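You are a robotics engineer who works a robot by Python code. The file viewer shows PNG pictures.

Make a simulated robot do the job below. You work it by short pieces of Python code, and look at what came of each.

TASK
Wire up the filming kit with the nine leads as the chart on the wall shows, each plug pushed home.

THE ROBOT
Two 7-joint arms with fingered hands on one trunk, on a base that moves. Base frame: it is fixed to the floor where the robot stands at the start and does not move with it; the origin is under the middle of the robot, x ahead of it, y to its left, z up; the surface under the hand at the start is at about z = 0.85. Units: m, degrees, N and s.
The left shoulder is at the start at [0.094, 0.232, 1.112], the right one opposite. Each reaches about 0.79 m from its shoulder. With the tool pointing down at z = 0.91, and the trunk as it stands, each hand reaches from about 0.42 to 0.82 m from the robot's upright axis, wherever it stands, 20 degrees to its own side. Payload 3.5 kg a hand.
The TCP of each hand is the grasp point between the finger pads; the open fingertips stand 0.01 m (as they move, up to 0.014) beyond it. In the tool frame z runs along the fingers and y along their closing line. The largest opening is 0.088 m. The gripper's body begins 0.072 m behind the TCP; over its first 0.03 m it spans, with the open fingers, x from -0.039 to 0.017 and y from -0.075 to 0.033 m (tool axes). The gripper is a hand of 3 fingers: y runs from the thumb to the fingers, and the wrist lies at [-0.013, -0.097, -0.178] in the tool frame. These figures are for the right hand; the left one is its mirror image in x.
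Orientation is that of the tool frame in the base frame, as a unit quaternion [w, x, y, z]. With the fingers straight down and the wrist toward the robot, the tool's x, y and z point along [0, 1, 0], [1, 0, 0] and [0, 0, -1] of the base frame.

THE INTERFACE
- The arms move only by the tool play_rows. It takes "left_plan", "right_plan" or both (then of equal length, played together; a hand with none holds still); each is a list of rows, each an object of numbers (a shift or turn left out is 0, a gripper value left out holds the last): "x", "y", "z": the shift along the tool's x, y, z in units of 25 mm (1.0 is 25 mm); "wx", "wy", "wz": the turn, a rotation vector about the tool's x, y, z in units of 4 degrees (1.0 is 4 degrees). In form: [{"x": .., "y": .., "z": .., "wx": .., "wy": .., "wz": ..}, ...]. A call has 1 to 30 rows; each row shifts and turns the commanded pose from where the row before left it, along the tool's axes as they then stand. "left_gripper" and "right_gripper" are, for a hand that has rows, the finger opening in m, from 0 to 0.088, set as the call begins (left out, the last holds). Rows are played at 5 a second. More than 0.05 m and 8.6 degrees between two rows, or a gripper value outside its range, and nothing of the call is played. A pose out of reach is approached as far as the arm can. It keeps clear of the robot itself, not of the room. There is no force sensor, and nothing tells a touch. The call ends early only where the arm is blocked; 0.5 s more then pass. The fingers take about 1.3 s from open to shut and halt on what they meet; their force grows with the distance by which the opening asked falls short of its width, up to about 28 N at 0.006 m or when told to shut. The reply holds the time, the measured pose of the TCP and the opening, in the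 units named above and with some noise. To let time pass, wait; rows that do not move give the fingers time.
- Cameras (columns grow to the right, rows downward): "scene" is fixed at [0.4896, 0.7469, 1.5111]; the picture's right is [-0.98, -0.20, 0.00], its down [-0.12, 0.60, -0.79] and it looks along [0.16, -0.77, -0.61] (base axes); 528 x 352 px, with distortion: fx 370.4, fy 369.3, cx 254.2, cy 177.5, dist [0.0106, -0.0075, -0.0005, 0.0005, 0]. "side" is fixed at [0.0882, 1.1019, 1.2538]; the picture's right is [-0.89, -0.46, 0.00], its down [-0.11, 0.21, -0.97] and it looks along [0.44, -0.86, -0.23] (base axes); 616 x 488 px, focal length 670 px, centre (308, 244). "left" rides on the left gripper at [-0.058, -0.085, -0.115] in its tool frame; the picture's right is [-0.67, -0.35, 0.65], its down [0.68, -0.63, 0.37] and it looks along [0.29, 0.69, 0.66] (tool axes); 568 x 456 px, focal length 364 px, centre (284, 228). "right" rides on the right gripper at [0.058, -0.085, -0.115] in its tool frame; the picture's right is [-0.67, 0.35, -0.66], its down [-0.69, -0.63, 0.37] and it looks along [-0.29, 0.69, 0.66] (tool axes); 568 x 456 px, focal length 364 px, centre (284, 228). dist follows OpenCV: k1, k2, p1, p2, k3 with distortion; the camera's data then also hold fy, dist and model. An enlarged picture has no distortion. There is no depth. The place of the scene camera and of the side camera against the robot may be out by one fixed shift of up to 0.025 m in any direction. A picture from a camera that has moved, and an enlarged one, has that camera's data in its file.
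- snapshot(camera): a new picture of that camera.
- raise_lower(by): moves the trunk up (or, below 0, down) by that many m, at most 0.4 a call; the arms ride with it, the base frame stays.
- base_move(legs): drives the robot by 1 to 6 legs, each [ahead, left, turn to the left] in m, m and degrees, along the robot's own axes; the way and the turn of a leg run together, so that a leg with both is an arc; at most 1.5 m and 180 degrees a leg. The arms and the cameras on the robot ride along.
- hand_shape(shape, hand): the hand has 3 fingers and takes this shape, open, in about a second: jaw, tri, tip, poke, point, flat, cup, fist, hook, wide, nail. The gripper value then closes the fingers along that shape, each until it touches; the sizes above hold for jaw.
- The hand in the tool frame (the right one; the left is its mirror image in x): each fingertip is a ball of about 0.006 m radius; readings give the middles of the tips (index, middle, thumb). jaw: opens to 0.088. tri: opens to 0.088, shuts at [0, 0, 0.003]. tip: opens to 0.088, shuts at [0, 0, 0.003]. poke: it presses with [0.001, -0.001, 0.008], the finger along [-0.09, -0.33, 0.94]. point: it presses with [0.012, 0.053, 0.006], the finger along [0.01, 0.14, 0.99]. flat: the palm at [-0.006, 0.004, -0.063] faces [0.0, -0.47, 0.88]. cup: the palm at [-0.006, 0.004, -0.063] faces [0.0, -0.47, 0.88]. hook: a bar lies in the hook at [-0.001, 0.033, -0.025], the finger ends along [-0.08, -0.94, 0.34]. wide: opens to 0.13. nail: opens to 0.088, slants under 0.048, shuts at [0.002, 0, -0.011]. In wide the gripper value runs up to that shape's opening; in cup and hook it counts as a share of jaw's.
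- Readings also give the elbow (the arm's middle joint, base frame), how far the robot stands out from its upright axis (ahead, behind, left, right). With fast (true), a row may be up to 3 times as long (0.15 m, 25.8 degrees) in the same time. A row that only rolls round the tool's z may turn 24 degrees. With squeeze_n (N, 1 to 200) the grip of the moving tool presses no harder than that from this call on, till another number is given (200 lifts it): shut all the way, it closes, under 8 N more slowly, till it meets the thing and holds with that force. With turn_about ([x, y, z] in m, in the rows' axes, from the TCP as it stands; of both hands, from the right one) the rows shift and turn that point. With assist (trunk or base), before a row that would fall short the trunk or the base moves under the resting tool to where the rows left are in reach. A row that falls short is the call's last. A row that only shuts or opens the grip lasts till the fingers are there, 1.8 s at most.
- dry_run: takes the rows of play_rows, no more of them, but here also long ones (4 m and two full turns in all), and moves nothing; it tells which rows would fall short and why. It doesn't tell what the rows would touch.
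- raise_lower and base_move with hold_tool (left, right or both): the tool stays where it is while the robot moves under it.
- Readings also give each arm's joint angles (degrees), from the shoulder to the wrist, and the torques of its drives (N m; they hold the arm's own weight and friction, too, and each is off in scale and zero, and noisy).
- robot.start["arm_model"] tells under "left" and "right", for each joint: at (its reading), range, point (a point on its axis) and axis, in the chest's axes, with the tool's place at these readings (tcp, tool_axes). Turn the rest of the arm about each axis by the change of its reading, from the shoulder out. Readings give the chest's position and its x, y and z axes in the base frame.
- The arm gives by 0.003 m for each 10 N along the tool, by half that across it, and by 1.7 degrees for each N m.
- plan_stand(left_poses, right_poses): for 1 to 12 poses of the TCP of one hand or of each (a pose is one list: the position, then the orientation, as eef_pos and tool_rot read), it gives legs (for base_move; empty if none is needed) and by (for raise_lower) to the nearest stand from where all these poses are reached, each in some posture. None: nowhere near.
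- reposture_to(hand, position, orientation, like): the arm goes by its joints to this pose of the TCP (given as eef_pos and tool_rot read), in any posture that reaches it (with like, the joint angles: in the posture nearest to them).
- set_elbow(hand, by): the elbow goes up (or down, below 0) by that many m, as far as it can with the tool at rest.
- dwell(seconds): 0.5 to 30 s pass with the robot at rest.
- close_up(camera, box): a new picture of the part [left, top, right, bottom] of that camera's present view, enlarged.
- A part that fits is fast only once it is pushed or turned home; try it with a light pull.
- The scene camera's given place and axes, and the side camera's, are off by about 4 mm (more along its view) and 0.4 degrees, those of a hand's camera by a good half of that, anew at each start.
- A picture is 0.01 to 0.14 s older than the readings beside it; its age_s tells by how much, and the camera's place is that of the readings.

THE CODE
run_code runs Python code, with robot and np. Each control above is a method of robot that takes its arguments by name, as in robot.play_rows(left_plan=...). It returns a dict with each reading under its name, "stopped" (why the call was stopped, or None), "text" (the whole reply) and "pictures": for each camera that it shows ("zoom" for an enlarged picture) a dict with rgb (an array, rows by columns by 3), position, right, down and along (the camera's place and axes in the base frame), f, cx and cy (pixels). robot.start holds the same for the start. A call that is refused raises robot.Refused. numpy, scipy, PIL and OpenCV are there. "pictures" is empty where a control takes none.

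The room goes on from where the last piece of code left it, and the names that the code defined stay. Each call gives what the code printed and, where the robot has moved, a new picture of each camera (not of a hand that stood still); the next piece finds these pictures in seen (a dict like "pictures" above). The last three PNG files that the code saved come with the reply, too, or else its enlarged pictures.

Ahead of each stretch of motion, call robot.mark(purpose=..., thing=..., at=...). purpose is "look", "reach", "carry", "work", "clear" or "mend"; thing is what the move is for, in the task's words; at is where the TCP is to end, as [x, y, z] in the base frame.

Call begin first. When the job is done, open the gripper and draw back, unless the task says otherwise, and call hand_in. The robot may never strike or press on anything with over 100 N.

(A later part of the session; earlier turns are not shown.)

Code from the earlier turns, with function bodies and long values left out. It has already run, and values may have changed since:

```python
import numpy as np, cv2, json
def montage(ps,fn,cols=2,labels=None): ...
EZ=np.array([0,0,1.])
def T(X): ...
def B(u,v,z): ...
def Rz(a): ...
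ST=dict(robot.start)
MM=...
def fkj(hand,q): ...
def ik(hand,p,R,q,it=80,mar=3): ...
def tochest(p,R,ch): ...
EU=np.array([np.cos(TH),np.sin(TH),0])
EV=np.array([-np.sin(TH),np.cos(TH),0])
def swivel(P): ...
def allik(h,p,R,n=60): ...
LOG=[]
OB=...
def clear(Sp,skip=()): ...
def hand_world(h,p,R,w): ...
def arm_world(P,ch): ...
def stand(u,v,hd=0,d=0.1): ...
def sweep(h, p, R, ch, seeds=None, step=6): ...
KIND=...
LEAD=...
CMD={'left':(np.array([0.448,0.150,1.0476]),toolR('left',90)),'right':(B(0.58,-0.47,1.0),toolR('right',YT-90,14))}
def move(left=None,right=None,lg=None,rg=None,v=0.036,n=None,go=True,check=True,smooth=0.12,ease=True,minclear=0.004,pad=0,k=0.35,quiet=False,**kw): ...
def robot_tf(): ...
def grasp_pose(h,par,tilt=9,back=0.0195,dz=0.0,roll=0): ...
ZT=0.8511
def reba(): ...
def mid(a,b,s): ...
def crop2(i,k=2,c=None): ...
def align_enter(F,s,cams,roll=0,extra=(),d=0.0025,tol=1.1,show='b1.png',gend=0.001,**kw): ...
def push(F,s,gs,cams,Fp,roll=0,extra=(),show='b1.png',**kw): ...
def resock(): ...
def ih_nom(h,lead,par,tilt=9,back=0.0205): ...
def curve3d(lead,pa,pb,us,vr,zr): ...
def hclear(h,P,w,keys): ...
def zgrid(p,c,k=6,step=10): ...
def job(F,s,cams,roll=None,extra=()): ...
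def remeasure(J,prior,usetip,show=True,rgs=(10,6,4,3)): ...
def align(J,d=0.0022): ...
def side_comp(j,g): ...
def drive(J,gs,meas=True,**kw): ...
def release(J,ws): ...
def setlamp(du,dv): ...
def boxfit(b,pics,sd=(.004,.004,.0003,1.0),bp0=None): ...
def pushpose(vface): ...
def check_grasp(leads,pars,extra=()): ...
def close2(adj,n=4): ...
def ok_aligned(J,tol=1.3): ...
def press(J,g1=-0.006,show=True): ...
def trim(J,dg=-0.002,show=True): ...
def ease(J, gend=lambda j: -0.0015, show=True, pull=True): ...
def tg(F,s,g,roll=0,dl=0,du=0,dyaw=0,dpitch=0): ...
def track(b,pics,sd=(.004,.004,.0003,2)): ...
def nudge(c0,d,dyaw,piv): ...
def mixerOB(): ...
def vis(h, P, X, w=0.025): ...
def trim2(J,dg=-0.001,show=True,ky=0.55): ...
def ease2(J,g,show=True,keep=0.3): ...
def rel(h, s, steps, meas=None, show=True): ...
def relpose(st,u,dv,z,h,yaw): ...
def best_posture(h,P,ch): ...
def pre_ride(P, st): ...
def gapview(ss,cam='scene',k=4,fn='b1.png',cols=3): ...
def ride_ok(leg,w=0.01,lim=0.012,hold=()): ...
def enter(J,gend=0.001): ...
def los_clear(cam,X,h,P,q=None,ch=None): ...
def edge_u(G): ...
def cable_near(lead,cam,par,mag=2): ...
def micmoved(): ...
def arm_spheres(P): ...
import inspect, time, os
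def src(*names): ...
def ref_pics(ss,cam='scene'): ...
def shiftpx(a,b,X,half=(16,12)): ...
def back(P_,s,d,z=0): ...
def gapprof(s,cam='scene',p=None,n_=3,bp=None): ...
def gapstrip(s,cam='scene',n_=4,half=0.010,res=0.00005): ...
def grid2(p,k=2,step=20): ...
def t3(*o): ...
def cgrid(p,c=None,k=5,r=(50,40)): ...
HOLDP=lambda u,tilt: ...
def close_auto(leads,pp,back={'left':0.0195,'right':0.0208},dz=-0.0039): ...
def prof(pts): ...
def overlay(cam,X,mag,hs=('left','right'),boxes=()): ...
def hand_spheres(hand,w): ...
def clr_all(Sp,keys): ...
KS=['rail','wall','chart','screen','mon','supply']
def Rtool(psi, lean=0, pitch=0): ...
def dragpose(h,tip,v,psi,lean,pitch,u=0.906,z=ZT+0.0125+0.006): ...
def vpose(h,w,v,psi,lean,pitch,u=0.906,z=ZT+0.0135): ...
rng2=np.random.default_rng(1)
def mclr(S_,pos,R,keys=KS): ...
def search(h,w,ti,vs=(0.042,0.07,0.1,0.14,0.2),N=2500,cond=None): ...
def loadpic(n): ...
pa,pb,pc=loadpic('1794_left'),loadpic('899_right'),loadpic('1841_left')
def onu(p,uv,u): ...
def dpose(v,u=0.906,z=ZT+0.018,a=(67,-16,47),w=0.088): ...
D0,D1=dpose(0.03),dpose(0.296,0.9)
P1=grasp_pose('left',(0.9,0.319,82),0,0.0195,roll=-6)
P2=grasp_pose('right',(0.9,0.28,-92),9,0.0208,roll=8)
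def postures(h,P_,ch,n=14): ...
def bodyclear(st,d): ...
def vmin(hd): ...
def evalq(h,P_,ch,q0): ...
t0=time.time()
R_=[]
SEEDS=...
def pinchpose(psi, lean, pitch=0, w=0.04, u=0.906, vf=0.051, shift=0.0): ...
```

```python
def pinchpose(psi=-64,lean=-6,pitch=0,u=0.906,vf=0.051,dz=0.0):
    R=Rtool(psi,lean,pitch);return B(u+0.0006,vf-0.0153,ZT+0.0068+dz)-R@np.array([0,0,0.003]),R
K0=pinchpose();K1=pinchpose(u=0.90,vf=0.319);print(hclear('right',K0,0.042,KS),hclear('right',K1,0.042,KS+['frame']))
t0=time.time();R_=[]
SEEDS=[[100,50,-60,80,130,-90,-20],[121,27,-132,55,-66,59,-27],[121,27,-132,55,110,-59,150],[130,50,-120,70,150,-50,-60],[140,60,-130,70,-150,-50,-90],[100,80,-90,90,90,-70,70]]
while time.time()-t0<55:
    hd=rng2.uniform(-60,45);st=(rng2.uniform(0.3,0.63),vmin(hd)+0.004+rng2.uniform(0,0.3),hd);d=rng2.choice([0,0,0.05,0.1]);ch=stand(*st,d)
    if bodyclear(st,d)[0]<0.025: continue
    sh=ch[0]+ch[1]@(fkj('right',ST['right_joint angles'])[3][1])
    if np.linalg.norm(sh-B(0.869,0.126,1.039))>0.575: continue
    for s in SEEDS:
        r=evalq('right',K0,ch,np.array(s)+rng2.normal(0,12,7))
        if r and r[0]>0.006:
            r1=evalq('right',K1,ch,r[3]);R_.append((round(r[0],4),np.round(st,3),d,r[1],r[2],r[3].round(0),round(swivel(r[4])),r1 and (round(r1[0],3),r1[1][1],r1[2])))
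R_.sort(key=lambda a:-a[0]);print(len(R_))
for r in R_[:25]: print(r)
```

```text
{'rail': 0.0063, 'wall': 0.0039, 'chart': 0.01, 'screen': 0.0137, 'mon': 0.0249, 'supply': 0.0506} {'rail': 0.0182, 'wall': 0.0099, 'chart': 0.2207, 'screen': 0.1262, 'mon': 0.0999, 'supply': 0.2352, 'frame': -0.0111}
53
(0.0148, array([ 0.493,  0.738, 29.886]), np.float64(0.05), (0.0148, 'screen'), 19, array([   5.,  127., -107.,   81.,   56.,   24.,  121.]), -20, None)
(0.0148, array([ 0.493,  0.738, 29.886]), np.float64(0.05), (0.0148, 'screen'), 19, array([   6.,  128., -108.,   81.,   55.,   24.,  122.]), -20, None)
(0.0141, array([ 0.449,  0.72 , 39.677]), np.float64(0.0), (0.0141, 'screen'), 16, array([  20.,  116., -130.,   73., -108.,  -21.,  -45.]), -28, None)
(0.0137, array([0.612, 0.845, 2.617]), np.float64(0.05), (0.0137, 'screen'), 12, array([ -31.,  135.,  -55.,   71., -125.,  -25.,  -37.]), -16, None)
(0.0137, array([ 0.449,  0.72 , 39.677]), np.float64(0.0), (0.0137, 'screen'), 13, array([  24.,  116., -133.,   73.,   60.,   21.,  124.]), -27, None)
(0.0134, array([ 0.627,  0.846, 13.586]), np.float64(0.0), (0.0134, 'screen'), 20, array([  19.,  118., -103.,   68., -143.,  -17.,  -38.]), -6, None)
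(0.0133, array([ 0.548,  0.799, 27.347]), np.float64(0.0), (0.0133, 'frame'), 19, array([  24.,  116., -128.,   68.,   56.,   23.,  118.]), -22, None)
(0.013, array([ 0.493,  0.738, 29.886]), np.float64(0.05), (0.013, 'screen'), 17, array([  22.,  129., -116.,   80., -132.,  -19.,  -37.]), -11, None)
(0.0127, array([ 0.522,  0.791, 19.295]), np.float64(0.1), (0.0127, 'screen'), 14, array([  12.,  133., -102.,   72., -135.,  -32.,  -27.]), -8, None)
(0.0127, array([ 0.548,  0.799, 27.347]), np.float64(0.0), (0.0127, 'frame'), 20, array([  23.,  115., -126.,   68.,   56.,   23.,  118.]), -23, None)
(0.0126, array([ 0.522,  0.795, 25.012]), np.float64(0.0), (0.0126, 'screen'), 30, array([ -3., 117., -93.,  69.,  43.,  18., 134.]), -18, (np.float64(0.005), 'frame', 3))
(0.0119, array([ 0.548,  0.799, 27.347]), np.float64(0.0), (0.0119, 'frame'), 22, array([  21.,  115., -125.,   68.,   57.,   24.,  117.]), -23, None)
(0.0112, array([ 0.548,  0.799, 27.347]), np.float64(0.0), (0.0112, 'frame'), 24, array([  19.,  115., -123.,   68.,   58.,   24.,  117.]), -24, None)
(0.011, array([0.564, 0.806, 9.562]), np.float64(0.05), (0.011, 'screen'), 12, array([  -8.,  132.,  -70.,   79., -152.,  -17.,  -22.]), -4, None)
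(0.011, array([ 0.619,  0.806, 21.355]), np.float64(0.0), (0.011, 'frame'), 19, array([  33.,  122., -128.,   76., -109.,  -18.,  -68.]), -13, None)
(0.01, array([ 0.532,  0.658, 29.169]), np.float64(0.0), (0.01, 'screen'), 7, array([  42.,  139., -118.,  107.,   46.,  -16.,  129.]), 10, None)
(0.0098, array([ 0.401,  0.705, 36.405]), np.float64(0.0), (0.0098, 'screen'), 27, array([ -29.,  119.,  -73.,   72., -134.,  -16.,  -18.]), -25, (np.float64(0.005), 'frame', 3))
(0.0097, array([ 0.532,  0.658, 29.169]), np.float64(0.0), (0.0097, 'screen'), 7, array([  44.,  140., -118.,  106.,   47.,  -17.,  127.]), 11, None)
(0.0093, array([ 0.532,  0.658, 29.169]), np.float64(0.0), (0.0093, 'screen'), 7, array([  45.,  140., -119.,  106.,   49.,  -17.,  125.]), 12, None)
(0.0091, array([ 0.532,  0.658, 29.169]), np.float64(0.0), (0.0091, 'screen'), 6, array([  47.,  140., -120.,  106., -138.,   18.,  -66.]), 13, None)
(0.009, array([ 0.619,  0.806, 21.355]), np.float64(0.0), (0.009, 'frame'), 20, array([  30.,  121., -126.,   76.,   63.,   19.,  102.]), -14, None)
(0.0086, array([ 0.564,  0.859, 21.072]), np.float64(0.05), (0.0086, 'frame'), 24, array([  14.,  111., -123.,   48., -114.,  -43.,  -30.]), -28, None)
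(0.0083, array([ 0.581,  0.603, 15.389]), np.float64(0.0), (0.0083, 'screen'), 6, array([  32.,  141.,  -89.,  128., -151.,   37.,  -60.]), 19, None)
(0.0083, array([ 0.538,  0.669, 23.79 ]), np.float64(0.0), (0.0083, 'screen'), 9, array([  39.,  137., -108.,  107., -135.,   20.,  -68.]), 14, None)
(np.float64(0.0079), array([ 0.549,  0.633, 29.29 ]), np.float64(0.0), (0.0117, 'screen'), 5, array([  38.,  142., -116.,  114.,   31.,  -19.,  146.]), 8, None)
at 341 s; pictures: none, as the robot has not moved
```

```python
import inspect, time
names=[k for k,v in globals().items() if inspect.isfunction(v)]
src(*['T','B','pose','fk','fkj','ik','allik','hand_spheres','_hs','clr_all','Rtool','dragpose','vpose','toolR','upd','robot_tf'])
from PIL import Image
ps=[robot.snapshot(camera=c)['pictures'][c] for c in ('scene','side','left','right')]
montage([cv2.resize(p['rgb'],None,fx=1.5,fy=1.5) for p in ps[:2]],'a1.png',2);montage(ps[2:],'a2.png',2)
print(ST)
```

```text
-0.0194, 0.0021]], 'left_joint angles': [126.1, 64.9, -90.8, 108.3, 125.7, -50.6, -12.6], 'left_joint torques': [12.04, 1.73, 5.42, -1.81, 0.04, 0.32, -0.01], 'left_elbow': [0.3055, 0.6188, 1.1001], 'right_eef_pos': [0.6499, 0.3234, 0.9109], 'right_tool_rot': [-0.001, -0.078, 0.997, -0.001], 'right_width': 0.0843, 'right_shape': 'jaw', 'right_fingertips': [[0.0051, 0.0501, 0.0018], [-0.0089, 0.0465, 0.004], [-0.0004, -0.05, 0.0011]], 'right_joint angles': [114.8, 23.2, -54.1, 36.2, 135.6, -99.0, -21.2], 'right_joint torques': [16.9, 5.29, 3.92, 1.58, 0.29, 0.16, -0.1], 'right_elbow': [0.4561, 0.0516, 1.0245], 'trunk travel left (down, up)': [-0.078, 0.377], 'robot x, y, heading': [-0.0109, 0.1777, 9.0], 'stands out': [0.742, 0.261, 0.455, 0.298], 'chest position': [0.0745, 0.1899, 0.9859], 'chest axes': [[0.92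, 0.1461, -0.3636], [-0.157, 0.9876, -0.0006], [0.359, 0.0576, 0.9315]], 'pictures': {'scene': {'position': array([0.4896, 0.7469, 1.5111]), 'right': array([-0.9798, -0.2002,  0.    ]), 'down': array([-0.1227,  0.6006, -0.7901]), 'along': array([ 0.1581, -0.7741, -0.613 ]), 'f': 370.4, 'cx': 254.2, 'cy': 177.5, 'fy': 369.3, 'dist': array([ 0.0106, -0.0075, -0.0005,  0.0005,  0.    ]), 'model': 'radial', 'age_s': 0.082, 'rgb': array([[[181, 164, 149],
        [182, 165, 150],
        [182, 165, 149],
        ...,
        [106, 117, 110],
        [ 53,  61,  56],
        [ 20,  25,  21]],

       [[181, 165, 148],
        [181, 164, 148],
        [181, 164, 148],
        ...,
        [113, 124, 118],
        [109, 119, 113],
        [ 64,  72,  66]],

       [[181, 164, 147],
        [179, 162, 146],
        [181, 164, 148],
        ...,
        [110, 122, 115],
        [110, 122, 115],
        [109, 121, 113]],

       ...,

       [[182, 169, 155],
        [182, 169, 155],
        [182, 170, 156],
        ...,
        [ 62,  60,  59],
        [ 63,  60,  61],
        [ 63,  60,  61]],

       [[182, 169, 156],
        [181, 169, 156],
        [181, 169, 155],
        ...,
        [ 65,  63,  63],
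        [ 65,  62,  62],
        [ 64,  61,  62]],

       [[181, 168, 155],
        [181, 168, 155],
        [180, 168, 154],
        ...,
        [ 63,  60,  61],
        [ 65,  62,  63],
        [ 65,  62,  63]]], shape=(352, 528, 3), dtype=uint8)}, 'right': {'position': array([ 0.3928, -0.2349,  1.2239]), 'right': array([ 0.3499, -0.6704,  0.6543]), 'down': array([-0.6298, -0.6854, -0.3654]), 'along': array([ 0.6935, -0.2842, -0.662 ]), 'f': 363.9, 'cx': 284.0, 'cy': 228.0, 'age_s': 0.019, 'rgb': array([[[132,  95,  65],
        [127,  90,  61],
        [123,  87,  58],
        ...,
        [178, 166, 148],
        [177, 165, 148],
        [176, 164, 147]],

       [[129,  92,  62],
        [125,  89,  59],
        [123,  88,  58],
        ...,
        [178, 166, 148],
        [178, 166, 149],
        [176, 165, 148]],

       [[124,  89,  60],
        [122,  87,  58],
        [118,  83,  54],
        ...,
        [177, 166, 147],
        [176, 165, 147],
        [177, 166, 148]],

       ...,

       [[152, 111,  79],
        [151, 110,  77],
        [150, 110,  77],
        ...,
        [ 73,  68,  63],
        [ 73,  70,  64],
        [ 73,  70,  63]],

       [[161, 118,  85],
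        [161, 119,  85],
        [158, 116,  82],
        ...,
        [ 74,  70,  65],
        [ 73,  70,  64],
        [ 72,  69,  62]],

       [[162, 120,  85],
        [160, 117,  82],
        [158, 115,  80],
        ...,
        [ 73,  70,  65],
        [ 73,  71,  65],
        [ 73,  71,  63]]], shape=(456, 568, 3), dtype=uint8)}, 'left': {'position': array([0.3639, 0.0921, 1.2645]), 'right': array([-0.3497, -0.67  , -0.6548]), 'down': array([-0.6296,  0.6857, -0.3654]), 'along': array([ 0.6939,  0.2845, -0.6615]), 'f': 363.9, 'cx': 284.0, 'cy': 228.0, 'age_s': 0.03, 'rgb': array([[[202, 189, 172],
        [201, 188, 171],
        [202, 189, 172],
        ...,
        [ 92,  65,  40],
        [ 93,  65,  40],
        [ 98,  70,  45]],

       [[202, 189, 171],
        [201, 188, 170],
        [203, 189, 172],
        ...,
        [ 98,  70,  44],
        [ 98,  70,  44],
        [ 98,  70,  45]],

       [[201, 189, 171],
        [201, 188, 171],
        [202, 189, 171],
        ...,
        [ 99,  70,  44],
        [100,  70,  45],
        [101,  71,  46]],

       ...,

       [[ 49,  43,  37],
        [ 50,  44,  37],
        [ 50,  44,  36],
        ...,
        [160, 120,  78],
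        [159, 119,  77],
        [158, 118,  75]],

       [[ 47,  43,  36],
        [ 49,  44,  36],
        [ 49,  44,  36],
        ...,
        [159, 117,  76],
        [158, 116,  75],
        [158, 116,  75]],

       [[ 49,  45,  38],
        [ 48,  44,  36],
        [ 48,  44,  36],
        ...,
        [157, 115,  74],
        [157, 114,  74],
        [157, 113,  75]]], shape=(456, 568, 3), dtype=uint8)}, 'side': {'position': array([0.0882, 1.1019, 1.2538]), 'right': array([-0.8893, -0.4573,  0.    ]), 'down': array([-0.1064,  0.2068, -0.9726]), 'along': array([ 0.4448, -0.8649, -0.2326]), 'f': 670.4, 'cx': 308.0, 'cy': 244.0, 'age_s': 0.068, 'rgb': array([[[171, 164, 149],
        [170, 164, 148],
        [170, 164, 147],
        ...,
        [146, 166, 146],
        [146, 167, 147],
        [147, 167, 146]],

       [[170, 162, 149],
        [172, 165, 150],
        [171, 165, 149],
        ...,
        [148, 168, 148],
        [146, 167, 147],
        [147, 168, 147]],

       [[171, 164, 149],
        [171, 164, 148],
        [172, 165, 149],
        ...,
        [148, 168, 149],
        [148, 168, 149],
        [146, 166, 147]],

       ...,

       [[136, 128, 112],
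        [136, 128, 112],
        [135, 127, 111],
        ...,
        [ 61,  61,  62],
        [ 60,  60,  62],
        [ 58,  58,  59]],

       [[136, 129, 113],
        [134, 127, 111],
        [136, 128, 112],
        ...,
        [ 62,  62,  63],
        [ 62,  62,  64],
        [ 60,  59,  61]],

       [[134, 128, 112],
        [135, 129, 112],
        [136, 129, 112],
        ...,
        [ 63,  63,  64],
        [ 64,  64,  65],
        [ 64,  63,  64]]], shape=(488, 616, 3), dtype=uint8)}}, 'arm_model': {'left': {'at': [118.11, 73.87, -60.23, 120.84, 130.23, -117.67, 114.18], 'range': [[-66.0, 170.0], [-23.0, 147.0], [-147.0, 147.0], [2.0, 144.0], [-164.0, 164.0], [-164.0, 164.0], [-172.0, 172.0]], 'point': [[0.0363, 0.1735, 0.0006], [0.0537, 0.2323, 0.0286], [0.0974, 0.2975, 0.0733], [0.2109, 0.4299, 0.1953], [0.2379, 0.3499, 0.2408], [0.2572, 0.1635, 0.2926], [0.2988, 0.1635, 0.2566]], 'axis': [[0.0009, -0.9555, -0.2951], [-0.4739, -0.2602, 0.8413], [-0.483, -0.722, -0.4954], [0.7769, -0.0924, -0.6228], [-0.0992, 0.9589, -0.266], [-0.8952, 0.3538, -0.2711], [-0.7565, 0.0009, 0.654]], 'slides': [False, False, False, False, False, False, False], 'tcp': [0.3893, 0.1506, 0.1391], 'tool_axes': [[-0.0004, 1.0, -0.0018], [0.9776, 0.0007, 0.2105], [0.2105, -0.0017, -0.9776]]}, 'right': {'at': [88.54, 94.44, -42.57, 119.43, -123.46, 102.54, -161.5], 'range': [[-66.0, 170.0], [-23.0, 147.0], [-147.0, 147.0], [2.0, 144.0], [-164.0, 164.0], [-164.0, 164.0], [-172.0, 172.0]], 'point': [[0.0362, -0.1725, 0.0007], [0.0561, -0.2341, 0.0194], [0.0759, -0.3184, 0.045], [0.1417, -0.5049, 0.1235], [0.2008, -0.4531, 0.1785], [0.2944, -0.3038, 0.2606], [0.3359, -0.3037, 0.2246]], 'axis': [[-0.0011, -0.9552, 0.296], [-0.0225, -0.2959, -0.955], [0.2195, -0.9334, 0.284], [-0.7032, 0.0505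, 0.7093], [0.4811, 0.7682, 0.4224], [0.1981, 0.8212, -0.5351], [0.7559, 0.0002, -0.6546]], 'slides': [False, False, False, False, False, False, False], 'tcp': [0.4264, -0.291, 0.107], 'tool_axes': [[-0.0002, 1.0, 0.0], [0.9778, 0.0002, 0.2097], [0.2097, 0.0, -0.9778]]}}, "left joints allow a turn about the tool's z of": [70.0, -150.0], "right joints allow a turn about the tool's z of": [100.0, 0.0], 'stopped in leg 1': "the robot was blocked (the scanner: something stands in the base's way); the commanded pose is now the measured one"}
at 341 s; pictures: a1.png, a2.png
```

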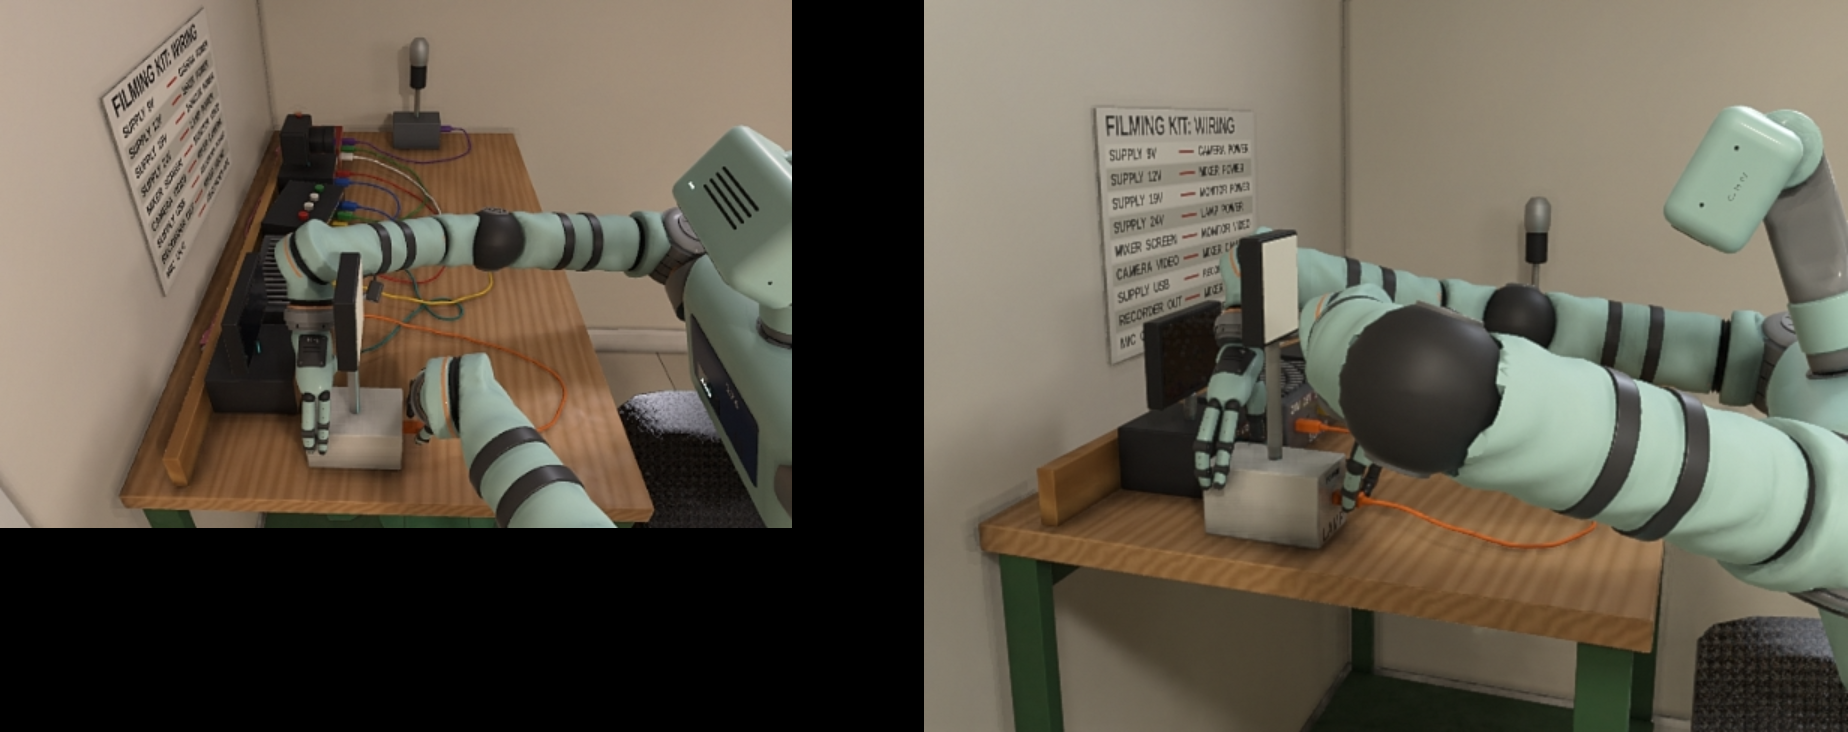

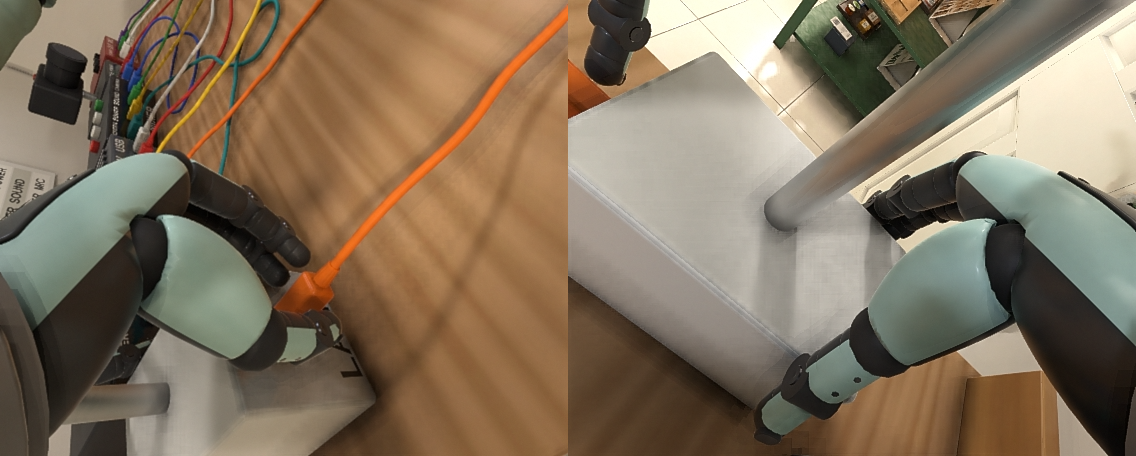

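```python
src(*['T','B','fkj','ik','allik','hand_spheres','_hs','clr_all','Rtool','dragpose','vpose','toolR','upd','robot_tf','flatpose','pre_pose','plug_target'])
print(KIND,LEAD)
for n in ('DIM','DIMS','PD'):
    if n in globals(): print(n,globals()[n])
print(np.round(hand_spheres('right',0.02),3))
```

```text
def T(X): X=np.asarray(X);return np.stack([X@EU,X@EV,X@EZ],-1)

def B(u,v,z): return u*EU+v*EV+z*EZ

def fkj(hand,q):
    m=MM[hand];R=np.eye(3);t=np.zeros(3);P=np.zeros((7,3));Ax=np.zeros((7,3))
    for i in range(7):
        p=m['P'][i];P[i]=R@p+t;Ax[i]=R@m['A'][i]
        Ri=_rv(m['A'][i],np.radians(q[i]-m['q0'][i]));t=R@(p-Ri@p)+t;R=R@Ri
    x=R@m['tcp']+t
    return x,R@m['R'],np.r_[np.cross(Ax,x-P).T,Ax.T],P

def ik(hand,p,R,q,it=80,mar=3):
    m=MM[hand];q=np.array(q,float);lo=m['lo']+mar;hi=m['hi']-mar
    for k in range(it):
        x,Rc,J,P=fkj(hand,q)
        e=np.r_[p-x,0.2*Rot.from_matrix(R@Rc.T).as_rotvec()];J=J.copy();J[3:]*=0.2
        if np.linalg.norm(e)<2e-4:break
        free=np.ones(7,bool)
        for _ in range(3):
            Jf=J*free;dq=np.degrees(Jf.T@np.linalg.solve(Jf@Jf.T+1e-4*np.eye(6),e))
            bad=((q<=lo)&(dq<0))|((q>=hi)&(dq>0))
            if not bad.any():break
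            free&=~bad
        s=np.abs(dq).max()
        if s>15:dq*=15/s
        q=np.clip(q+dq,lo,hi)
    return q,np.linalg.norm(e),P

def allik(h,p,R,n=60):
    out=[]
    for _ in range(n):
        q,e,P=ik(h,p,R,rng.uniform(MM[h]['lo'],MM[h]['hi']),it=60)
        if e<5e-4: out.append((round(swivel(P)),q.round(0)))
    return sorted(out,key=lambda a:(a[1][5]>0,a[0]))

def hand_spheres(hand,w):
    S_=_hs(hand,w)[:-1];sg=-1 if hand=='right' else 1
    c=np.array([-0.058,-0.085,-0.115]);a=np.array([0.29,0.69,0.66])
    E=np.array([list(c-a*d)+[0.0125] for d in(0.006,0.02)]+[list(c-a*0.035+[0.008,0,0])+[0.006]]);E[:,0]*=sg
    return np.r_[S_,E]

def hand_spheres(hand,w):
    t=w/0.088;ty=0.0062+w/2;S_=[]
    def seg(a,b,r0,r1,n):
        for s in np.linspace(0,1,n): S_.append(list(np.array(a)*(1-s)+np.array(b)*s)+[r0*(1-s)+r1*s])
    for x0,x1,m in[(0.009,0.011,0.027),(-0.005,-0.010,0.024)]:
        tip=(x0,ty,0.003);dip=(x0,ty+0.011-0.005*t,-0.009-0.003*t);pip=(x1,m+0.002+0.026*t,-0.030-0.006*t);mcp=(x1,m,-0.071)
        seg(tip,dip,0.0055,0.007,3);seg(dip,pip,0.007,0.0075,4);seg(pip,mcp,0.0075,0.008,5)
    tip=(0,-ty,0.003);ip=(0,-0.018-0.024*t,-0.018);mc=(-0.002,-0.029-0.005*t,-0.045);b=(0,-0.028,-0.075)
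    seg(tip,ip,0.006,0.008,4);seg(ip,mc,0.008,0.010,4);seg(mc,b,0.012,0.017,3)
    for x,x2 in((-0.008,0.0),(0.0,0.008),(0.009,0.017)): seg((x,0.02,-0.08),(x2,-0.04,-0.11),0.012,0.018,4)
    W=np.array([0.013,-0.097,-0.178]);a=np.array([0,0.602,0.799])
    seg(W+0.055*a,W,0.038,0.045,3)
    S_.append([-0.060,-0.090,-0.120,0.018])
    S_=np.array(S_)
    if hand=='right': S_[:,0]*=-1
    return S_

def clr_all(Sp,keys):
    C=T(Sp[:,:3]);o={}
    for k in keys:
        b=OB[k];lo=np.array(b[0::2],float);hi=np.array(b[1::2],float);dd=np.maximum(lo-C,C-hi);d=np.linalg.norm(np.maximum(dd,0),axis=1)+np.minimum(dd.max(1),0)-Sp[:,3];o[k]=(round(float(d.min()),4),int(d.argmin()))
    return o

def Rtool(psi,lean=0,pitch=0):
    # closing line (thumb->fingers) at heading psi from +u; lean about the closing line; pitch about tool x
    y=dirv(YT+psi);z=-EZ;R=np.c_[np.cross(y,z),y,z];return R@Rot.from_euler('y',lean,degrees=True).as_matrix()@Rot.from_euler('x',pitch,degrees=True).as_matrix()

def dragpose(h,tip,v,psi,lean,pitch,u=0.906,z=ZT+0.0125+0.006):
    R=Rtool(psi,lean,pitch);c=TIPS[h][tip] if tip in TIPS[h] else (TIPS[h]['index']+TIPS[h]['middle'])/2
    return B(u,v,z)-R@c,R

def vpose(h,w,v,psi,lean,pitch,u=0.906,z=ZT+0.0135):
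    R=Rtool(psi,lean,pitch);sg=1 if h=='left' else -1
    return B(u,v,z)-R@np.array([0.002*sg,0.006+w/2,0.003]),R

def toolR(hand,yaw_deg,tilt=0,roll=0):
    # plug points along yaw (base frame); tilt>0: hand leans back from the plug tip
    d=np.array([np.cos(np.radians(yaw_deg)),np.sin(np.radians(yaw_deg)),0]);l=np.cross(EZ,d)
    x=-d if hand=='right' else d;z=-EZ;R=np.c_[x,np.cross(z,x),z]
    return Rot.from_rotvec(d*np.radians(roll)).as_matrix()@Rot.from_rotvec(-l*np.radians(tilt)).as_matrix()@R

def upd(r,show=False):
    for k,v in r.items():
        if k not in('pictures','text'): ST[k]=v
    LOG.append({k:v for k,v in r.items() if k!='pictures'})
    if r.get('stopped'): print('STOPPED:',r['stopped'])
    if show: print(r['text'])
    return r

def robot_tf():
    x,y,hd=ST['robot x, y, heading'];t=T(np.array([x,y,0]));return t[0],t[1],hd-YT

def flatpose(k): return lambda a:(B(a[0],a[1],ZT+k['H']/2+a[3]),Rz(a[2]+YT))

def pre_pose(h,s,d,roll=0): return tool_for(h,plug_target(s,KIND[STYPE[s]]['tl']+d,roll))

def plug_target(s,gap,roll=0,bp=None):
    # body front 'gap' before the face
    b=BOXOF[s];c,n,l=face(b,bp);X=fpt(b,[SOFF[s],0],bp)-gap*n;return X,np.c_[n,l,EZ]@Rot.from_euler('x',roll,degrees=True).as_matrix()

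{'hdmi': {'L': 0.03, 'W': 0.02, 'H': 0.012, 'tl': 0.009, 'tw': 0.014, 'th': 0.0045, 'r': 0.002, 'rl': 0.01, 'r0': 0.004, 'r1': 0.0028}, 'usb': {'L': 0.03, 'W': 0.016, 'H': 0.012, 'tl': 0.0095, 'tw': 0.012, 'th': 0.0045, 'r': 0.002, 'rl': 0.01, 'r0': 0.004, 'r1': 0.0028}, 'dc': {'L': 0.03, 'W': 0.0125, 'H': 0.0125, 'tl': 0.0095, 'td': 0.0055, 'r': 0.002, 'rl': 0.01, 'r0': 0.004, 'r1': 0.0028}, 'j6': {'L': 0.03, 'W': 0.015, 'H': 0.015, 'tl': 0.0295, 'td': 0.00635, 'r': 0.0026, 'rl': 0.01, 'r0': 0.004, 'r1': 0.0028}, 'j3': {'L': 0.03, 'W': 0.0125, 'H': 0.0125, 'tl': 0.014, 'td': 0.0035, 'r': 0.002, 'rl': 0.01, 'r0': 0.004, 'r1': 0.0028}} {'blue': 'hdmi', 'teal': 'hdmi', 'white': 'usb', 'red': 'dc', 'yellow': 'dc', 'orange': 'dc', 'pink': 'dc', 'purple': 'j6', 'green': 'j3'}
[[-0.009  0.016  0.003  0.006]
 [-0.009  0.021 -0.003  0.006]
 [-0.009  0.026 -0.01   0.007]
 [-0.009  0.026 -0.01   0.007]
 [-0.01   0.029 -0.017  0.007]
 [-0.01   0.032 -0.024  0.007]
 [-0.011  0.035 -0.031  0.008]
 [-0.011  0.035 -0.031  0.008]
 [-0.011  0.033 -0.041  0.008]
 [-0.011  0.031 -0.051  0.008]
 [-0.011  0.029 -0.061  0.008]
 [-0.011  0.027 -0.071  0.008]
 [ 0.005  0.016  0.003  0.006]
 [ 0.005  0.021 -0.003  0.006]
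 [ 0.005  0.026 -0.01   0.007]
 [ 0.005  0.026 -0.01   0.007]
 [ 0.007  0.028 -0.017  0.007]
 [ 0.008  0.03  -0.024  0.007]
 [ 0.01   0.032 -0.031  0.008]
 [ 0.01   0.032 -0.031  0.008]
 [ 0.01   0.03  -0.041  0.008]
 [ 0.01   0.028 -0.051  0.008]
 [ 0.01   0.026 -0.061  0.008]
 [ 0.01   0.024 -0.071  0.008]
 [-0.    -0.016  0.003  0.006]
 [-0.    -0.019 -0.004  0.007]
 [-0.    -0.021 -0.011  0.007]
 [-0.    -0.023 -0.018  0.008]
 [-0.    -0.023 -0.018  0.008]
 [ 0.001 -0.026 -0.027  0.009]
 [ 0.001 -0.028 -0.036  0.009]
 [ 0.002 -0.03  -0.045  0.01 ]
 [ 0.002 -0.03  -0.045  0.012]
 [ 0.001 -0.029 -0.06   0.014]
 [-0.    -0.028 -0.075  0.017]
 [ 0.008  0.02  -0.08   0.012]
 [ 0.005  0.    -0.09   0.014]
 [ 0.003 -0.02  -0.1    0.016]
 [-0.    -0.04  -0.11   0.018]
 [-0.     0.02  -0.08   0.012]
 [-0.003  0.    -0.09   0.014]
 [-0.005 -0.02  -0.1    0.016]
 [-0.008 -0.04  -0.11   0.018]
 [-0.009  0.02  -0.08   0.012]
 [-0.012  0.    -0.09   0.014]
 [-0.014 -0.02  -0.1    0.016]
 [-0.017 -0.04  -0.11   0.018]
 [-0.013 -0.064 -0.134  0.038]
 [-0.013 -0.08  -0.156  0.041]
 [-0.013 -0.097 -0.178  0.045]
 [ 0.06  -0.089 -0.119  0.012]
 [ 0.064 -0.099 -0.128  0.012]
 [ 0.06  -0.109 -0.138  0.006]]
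at 341 s; pictures: none, as the robot has not moved
```

```python
ft=[(l['left_width'],np.array(l['left_fingertips'])) for l in LOG if 'left_fingertips' in l and l.get('left_shape')=='jaw']
seenw={}
for w,f in ft: seenw.setdefault(round(w,3),f)
for w in sorted(seenw): print(w,seenw[w].round(4).tolist())
KS=['wall','chart','rail','screen','mon','table','frame','supply','panel']
def Lpose(psi,lean,pitch,u=0.906,vf=0.051,zv=0.0125,w=0.038):
    R=Rtool(psi,lean,pitch);Pv=np.array([0.002,0.0062+w/2,0.004]);Pt=np.array([0,-0.0062-w/2,0.003])
    x=B(u,vf-0.035,ZT+zv)-R@Pv
    return (x,R),T(x+R@Pt)-[u,vf+0.0155,ZT]
for psi in(-88,-90,-92,-94):
  for lean in(5,7,9,11):
    for pitch in(-5,0):
        P,th=Lpose(psi,lean,pitch);c=clr_all(hand_world('left',*P,0.052),KS)
        print(psi,lean,pitch,'thumb',(th*1000).round(1),{k:v for k,v in c.items() if v[0]<0.014})
```

```text
0.003 [[-0.0057, 0.0099, 0.0034], [0.0103, 0.0095, 0.0036], [0.0012, -0.0101, 0.0036]]
0.004 [[-0.0061, 0.0094, 0.0024], [0.0103, 0.0095, 0.0036], [-0.0002, -0.0106, 0.0033]]
0.005 [[-0.005, 0.0077, 0.0039], [0.0087, 0.0082, 0.0033], [-0.0016, -0.012, 0.003]]
0.006 [[-0.0064, 0.0081, 0.0041], [0.0088, 0.0095, 0.0033], [0.0009, -0.0117, 0.0023]]
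0.007 [[-0.0037, 0.0087, 0.0024], [0.0091, 0.0076, 0.0016], [-0.003, -0.0114, 0.0017]]
0.008 [[-0.0056, 0.0085, 0.004], [0.008, 0.01, 0.0032], [-0.0001, -0.0126, 0.0019]]
0.009 [[-0.0056, 0.009, 0.0027], [0.0091, 0.0094, 0.0027], [-0.0008, -0.012, 0.0019]]
0.01 [[-0.0038, 0.0113, 0.0027], [0.0093, 0.0102, 0.0039], [-0.0004, -0.0106, 0.0031]]
0.011 [[-0.0048, 0.0119, 0.003], [0.009, 0.0116, 0.0032], [-0.0005, -0.0125, 0.0031]]
0.012 [[-0.005, 0.0126, 0.0028], [0.0089, 0.0122, 0.0048], [-0.0012, -0.0117, 0.0018]]
0.013 [[-0.0046, 0.0118, 0.0026], [0.0096, 0.0112, 0.0034], [0.0011, -0.0129, 0.0028]]
0.014 [[-0.0031, 0.0149, 0.0027], [0.0078, 0.0152, 0.0029], [0.0003, -0.0131, 0.0017]]
0.015 [[-0.0036, 0.014, 0.0032], [0.0111, 0.0155, 0.0031], [0.0031, -0.0127, 0.0017]]
0.016 [[-0.0044, 0.0139, 0.0028], [0.0092, 0.0139, 0.003], [-0.0011, -0.0145, 0.0015]]
0.017 [[-0.004, 0.0142, 0.003], [0.0095, 0.015, 0.0029], [0.0001, -0.0137, 0.0026]]
0.018 [[-0.0066, 0.0159, 0.0033], [0.0105, 0.0163, 0.0025], [0.0, -0.0176, 0.0036]]
0.019 [[-0.0048, 0.0156, 0.0033], [0.0097, 0.0144, 0.0031], [-0.0002, -0.0162, 0.003]]
0.02 [[-0.0053, 0.0165, 0.0034], [0.0086, 0.0165, 0.0034], [-0.0002, -0.017, 0.0027]]
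0.021 [[-0.0053, 0.0165, 0.0034], [0.0086, 0.0165, 0.0034], [-0.0002, -0.017, 0.0027]]
0.022 [[-0.0046, 0.0176, 0.0035], [0.0085, 0.0179, 0.0028], [0.001, -0.0125, 0.0008]]
0.023 [[-0.0055, 0.0179, 0.0039], [0.0089, 0.0192, 0.0024], [0.0006, -0.0189, 0.0033]]
0.024 [[-0.0049, 0.0185, 0.0031], [0.009, 0.019, 0.0031], [-0.0006, -0.0209, 0.0025]]
0.025 [[-0.0054, 0.0185, 0.0033], [0.0099, 0.0191, 0.0031], [0.0006, -0.0206, 0.003]]
0.026 [[-0.0046, 0.0191, 0.0029], [0.008, 0.0196, 0.003], [0.0003, -0.02, 0.0017]]
0.027 [[-0.0051, 0.0199, 0.0031], [0.0089, 0.0187, 0.0035], [0.0004, -0.0205, 0.0023]]
0.028 [[-0.0047, 0.021, 0.0032], [0.0083, 0.0214, 0.0026], [0.0, -0.0207, 0.0034]]
0.029 [[-0.0041, 0.0226, 0.003], [0.0086, 0.0224, 0.0036], [-0.0001, -0.0218, 0.0027]]
0.033 [[-0.005, 0.0235, 0.0025], [0.0086, 0.0226, 0.0035], [-0.0003, -0.0239, 0.0034]]
0.035 [[-0.0045, 0.0229, 0.0039], [0.0091, 0.0227, 0.0025], [0.0004, -0.0241, 0.0021]]
0.049 [[-0.0049, 0.0297, 0.0039], [0.0094, 0.0313, 0.0034], [-0.0001, -0.0316, 0.0029]]
0.051 [[-0.0049, 0.0297, 0.0039], [0.0094, 0.0317, 0.0025], [-0.0006, -0.0333, 0.0017]]
0.088 [[-0.0045, 0.0485, 0.0012], [0.0087, 0.0505, 0.0033], [0.0003, -0.0502, 0.0012]]
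-88 5 -5 thumb [-3.5 -0.3  8.9] {'wall': (0.0067, 49), 'rail': (0.0017, 20), 'screen': (0.0019, 51), 'table': (0.0014, 24)}
-88 5 0 thumb [-3.8 -0.2 13.3] {'wall': (0.0072, 49), 'rail': (0.002, 20), 'screen': (0.0013, 51), 'table': (0.0064, 24)}
-88 7 -5 thumb [-3.3 -0.3  8.9] {'wall': (0.0127, 49), 'rail': (0.0001, 20), 'screen': (-0.002, 51), 'table': (0.0014, 24)}
-88 7 0 thumb [-3.9 -0.2 13.2] {'wall': (0.0135, 49), 'rail': (0.0004, 20), 'screen': (-0.003, 51), 'table': (0.0062, 12)}
-88 9 -5 thumb [-3.2 -0.3  8.8] {'rail': (-0.0015, 20), 'screen': (-0.0059, 51), 'table': (0.0013, 24)}
-88 9 0 thumb [-3.9 -0.2 13.2] {'rail': (-0.0012, 20), 'screen': (-0.0072, 51), 'table': (0.006, 12)}
-88 11 -5 thumb [-3.1 -0.3  8.8] {'rail': (-0.003, 20), 'screen': (-0.0096, 51), 'mon': (0.0128, 34), 'table': (0.0013, 24)}
-88 11 0 thumb [-3.9 -0.2 13.1] {'rail': (-0.0027, 20), 'screen': (-0.0114, 51), 'mon': (0.0136, 33), 'table': (0.0057, 12)}
-90 5 -5 thumb [-1.7 -0.2  8.9] {'wall': (0.0019, 49), 'rail': (0.0015, 20), 'screen': (0.0066, 51), 'table': (0.0014, 24)}
-90 5 0 thumb [-2.1 -0.1 13.3] {'wall': (0.0029, 49), 'rail': (0.0015, 20), 'screen': (0.0056, 51), 'table': (0.0064, 24)}
-90 7 -5 thumb [-1.6 -0.2  8.9] {'wall': (0.0079, 49), 'rail': (-0.0002, 20), 'screen': (0.0027, 51), 'table': (0.0014, 24)}
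-90 7 0 thumb [-2.1 -0.1 13.2] {'wall': (0.0093, 49), 'rail': (-0.0001, 20), 'screen': (0.0013, 51), 'table': (0.0062, 12)}
-90 9 -5 thumb [-1.4 -0.2  8.8] {'wall': (0.0138, 49), 'rail': (-0.0017, 20), 'screen': (-0.0012, 51), 'table': (0.0013, 24)}
-90 9 0 thumb [-2.1 -0.1 13.2] {'rail': (-0.0016, 20), 'screen': (-0.003, 51), 'table': (0.006, 12)}
-90 11 -5 thumb [-1.3 -0.2  8.8] {'rail': (-0.0033, 20), 'screen': (-0.005, 51), 'table': (0.0013, 24)}
-90 11 0 thumb [-2.2 -0.1 13.1] {'rail': (-0.0032, 20), 'screen': (-0.0071, 51), 'table': (0.0057, 12)}
-92 5 -5 thumb [ 0.1 -0.2  8.9] {'wall': (-0.0029, 49), 'rail': (0.0012, 20), 'screen': (0.0114, 51), 'table': (0.0014, 24)}
-92 5 0 thumb [-0.3 -0.1 13.3] {'wall': (-0.0014, 49), 'rail': (0.0011, 20), 'screen': (0.01, 51), 'table': (0.0064, 24)}
-92 7 -5 thumb [ 0.2 -0.2  8.9] {'wall': (0.0031, 49), 'rail': (-0.0004, 20), 'screen': (0.0074, 51), 'table': (0.0014, 24)}
-92 7 0 thumb [-0.3 -0.1 13.2] {'wall': (0.005, 49), 'rail': (-0.0005, 20), 'screen': (0.0057, 51), 'table': (0.0062, 12)}
-92 9 -5 thumb [ 0.3 -0.2  8.8] {'wall': (0.009, 49), 'rail': (-0.002, 20), 'screen': (0.0036, 51), 'table': (0.0013, 24)}
-92 9 0 thumb [-0.4 -0.1 13.2] {'wall': (0.0113, 49), 'rail': (-0.002, 20), 'screen': (0.0014, 51), 'table': (0.006, 12)}
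-92 11 -5 thumb [ 0.4 -0.2  8.8] {'rail': (-0.0036, 20), 'screen': (-0.0002, 51), 'table': (0.0013, 24)}
-92 11 0 thumb [-0.4 -0.1 13.1] {'rail': (-0.0036, 20), 'screen': (-0.0027, 51), 'table': (0.0057, 12)}
-94 5 -5 thumb [ 1.8 -0.2  8.9] {'wall': (-0.0077, 49), 'rail': (0.001, 20), 'table': (0.0014, 24)}
-94 5 0 thumb [ 1.4 -0.1 13.3] {'wall': (-0.0056, 49), 'rail': (0.0007, 20), 'table': (0.0064, 24)}
-94 7 -5 thumb [ 1.9 -0.2  8.9] {'wall': (-0.0017, 49), 'rail': (-0.0006, 20), 'screen': (0.0123, 51), 'table': (0.0014, 24)}
-94 7 0 thumb [ 1.4 -0.1 13.2] {'wall': (0.0007, 49), 'rail': (-0.0008, 20), 'screen': (0.0101, 51), 'table': (0.0062, 12)}
-94 9 -5 thumb [ 2.1 -0.2  8.8] {'wall': (0.0042, 49), 'rail': (-0.0022, 20), 'screen': (0.0084, 51), 'table': (0.0013, 24)}
-94 9 0 thumb [ 1.4 -0.1 13.2] {'wall': (0.007, 49), 'rail': (-0.0024, 20), 'screen': (0.0059, 51), 'table': (0.006, 12)}
-94 11 -5 thumb [ 2.2 -0.2  8.8] {'wall': (0.0101, 49), 'rail': (-0.0038, 20), 'screen': (0.0047, 51), 'table': (0.0013, 24)}
-94 11 0 thumb [ 1.4 -0.1 13.1] {'wall': (0.0133, 49), 'rail': (-0.0039, 20), 'screen': (0.0018, 51), 'table': (0.0057, 12)}
at 341 s; pictures: none, as the robot has not moved
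```

```python
PL,_=Lpose(-91.5,7,-5)
res=[]
for d in(0.0,0.05,0.1):
  for hd in(-90,-75,-60,-45,-30):
    for u in(0.25,0.33,0.41,0.49,0.57):
      for dv in(0.025,0.08):
        st=(u,vmin(hd)+dv,hd);ch=stand(*st,d)
        if bodyclear(st,d)[0]<0.03: continue
        o=sweep('left',*PL,ch,step=8)
        best=None
        for s,q,Pp in o:
            m=np.minimum(q-MM['left']['lo'],MM['left']['hi']-q).min();Sp=arm_world(Pp,ch);c=clear(Sp[:-2])
            sc=min(c[0],m*0.002,(q[3]-25)*0.002)
            if best is None or sc>best[0]: best=(round(sc,3),np.round(st,3),d,round(s),c[:2],clear(Sp[-2:])[:2],round(m),q.round(0),T(ch[1]@Pp[3]+ch[0]).round(2))
        if best: res.append(best)
res.sort(key=lambda a:-a[0])
for r in res[:25]: print(r)
```

```text
(0.04, array([  0.33 ,   0.622, -75.   ]), 0.0, 134, (0.0398, 'screen'), (0.0159, 'wall'), 53, array([ 61.,  47., -13.,  55.,  74., -72.,  -0.]), array([0.81, 0.42, 0.99]))
(0.04, array([  0.33 ,   0.677, -75.   ]), 0.05, 59, (0.0397, 'wall'), (0.0154, 'wall'), 25, array([ 107.,   61., -109.,   46.,  139.,  -40.,  -12.]), array([0.81, 0.42, 1.09]))
(0.039, array([  0.33 ,   0.641, -90.   ]), 0.0, 136, (0.0388, 'screen'), (0.0158, 'wall'), 64, array([ 38.,  58.,  10.,  66.,  76., -78.,   2.]), array([0.81, 0.42, 0.96]))
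(0.038, array([  0.41 ,   0.677, -75.   ]), 0.0, 157, (0.0377, 'wall'), (0.0148, 'wall'), 50, array([ 66.,  29.,   1.,  52.,  53., -78.,   3.]), array([0.82, 0.42, 0.97]))
(0.037, array([  0.49 ,   0.632, -60.   ]), 0.0, -178, (0.0368, 'rail'), (0.0149, 'wall'), 23, array([ 71.,  -0.,  11.,  57.,  31., -84.,   2.]), array([0.82, 0.42, 0.95]))
(np.float64(0.037), array([  0.49 ,   0.687, -60.   ]), 0.05, -168, (0.0396, 'screen'), (0.0154, 'wall'), 21, array([ 90.,  -2.,  24.,  44.,  20., -83.,  -0.]), array([0.81, 0.42, 0.96]))
(0.037, array([  0.33 ,   0.632, -60.   ]), 0.1, 53, (0.0368, 'wall'), (0.0146, 'wall'), 20, array([ 125.,   49., -116.,   50.,  144.,  -43.,   -8.]), array([0.82, 0.43, 1.07]))
(0.036, array([  0.33 ,   0.586, -90.   ]), 0.1, 54, (0.0359, 'wall'), (0.0143, 'wall'), 19, array([ 28., 127., -34.,  91., 145., -29., -15.]), array([0.82, 0.41, 1.13]))
(0.036, array([  0.33 ,   0.677, -75.   ]), 0.1, 54, (0.0363, 'wall'), (0.0145, 'wall'), 20, array([ 128.,   68., -125.,   58.,  144.,  -39.,  -10.]), array([0.82, 0.42, 1.09]))
(0.035, array([  0.33 ,   0.586, -90.   ]), 0.0, 132, (0.0348, 'wall'), (0.014, 'wall'), 63, array([ 24.,  59.,  17.,  81.,  79., -81.,   8.]), array([0.82, 0.42, 0.95]))
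(0.034, array([  0.25 ,   0.586, -90.   ]), 0.05, 92, (0.0341, 'screen'), (0.0179, 'wall'), 47, array([ 24.,  92.,  -8.,  66., 117., -56., -11.]), array([0.79, 0.42, 1.04]))
(0.034, array([  0.25 ,   0.622, -75.   ]), 0.1, 97, (0.0343, 'screen'), (0.0177, 'wall'), 47, array([ 93.,  78., -61.,  53., 117., -64.,  -7.]), array([0.79, 0.42, 1.  ]))
(0.032, array([  0.33 ,   0.641, -90.   ]), 0.05, 58, (0.0317, 'wall'), (0.0132, 'wall'), 16, array([ 121.,   96., -131.,   76.,  129.,  -29.,   -9.]), array([0.83, 0.42, 1.13]))
(0.032, array([  0.33 ,   0.622, -75.   ]), 0.05, 51, (0.0316, 'wall'), (0.0131, 'wall'), 21, array([ 118.,   72., -126.,   68.,  137.,  -28.,  -10.]), array([0.83, 0.41, 1.13]))
(0.031, array([  0.25 ,   0.586, -90.   ]), 0.0, 84, (0.0307, 'screen'), (0.0187, 'wall'), 46, array([ 37.,  86., -32.,  58., 118., -48., -18.]), array([0.78, 0.41, 1.07]))
(np.float64(0.031), array([  0.41 ,   0.632, -60.   ]), 0.0, 47, (0.0312, 'wall'), (0.013, 'wall'), 23, array([ 105.,   31., -118.,   40.,  141.,  -31.,   -8.]), array([0.83, 0.42, 1.12]))
(0.031, array([  0.41 ,   0.687, -60.   ]), 0.1, 148, (0.0314, 'wall'), (0.0131, 'wall'), 39, array([ 99.,  23., -14.,  41.,  61., -84.,  10.]), array([0.83, 0.42, 0.94]))
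(0.03, array([  0.25 ,   0.586, -90.   ]), 0.1, 82, (0.0301, 'screen'), (0.0189, 'wall'), 21, array([ 136.,  114., -126.,   71.,  133.,  -50.,  -18.]), array([0.77, 0.41, 1.06]))
(0.029, array([  0.25 ,   0.641, -90.   ]), 0.1, 99, (0.0294, 'screen'), (0.0191, 'wall'), 43, array([ 54.,  95., -26.,  57., 121., -65., -10.]), array([0.77, 0.41, 1.  ]))
(0.027, array([  0.25 ,   0.641, -90.   ]), 0.05, 94, (0.0273, 'screen'), (0.0198, 'wall'), 45, array([ 56.,  87., -36.,  50., 119., -58., -15.]), array([0.77, 0.41, 1.03]))
(0.027, array([  0.25 ,   0.622, -75.   ]), 0.05, 87, (0.0268, 'screen'), (0.0199, 'wall'), 40, array([ 88.,  68., -70.,  42., 124., -55., -18.]), array([0.77, 0.41, 1.04]))
(0.026, array([  0.49 ,   0.677, -75.   ]), 0.0, -169, (0.026, 'rail'), (0.0169, 'wall'), 29, array([ 66.,   6.,  26.,  66.,  27., -90.,  -0.]), array([0.8 , 0.4 , 0.93]))
(0.026, array([  0.41 ,   0.632, -60.   ]), 0.05, 153, (0.0257, 'rail'), (0.0128, 'wall'), 45, array([ 80.,  22.,  -9.,  57.,  58., -87.,  11.]), array([0.84, 0.42, 0.93]))
(np.float64(0.024), array([  0.33 ,   0.622, -75.   ]), 0.1, 55, (0.0249, 'frame'), (0.0124, 'wall'), 12, array([ 138.,   79., -135.,   76.,  134.,  -33.,   -4.]), array([0.84, 0.42, 1.11]))
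(0.021, array([  0.33 ,   0.641, -90.   ]), 0.1, 76, (0.0214, 'frame'), (0.012, 'wall'), 12, array([ 145.,  106., -135.,   80.,  120.,  -44.,    2.]), array([0.84, 0.43, 1.07]))
at 341 s; pictures: none, as the robot has not moved
```

```python
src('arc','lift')
STL=(0.28,0.60,-88)
st0=robot_tf()
def ridefrom(P,st1,d1,st0_,d0):
    l=tochest(*P,stand(*st1,d1));c=stand(*st0_,d0);return c[1]@l[0]+c[0],c[1]@l[1]
# pose of left hand at the end of the ride
RL=(B(0.62,0.19,1.21),Rtool(-91.5,7,8))
def baseonly(P,st1,st0_):
    d=Rz(st0_[2]-st1[2]);return B(st0_[0],st0_[1],0)+d@(P[0]-B(st1[0],st1[1],0)),d@P[1]
RL0=baseonly(RL,STL,st0);print('left before the drive',T(RL0[0]))
RLm=(RL0[0]-0.1*EZ,RL0[1])
RR0=(B(st0[0]+0.42,st0[1]-0.27,1.13),Rtool(8,0,10));RRm=(RR0[0]-0.1*EZ,RR0[1])
cl,cr=CMD['left'],CMD['right']
WL=[(cl[0]+0.028*EZ-0.004*EU,cl[1]),(cl[0]+0.08*EZ-0.04*EU+0.02*EV,mid(cl,RLm,0.12)[1]),RLm]
WR=[(cr[0]+0.04*EZ,cr[1]),(B(0.696,0.16,0.962),cr[1]),(B(0.69,0.06,0.968),cr[1]),(B(0.62,-0.01,0.985),mid(cr,RRm,0.25)[1]),RRm]
move(left=WL,right=WR,go=False,smooth=0.08)
```

```text
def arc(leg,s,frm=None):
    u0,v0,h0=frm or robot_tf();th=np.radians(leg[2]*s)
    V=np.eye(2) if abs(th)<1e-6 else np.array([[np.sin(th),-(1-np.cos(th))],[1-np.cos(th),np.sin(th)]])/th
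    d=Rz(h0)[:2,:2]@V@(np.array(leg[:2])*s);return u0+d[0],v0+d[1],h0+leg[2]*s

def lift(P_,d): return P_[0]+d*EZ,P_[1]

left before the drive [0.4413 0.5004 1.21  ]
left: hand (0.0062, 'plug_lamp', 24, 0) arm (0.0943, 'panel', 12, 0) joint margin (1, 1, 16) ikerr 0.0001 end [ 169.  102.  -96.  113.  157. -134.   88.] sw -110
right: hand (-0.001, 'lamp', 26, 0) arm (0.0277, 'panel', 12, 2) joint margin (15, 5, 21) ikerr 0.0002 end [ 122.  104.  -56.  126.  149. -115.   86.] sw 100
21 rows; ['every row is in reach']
at 341 s; pictures: scene, side
```

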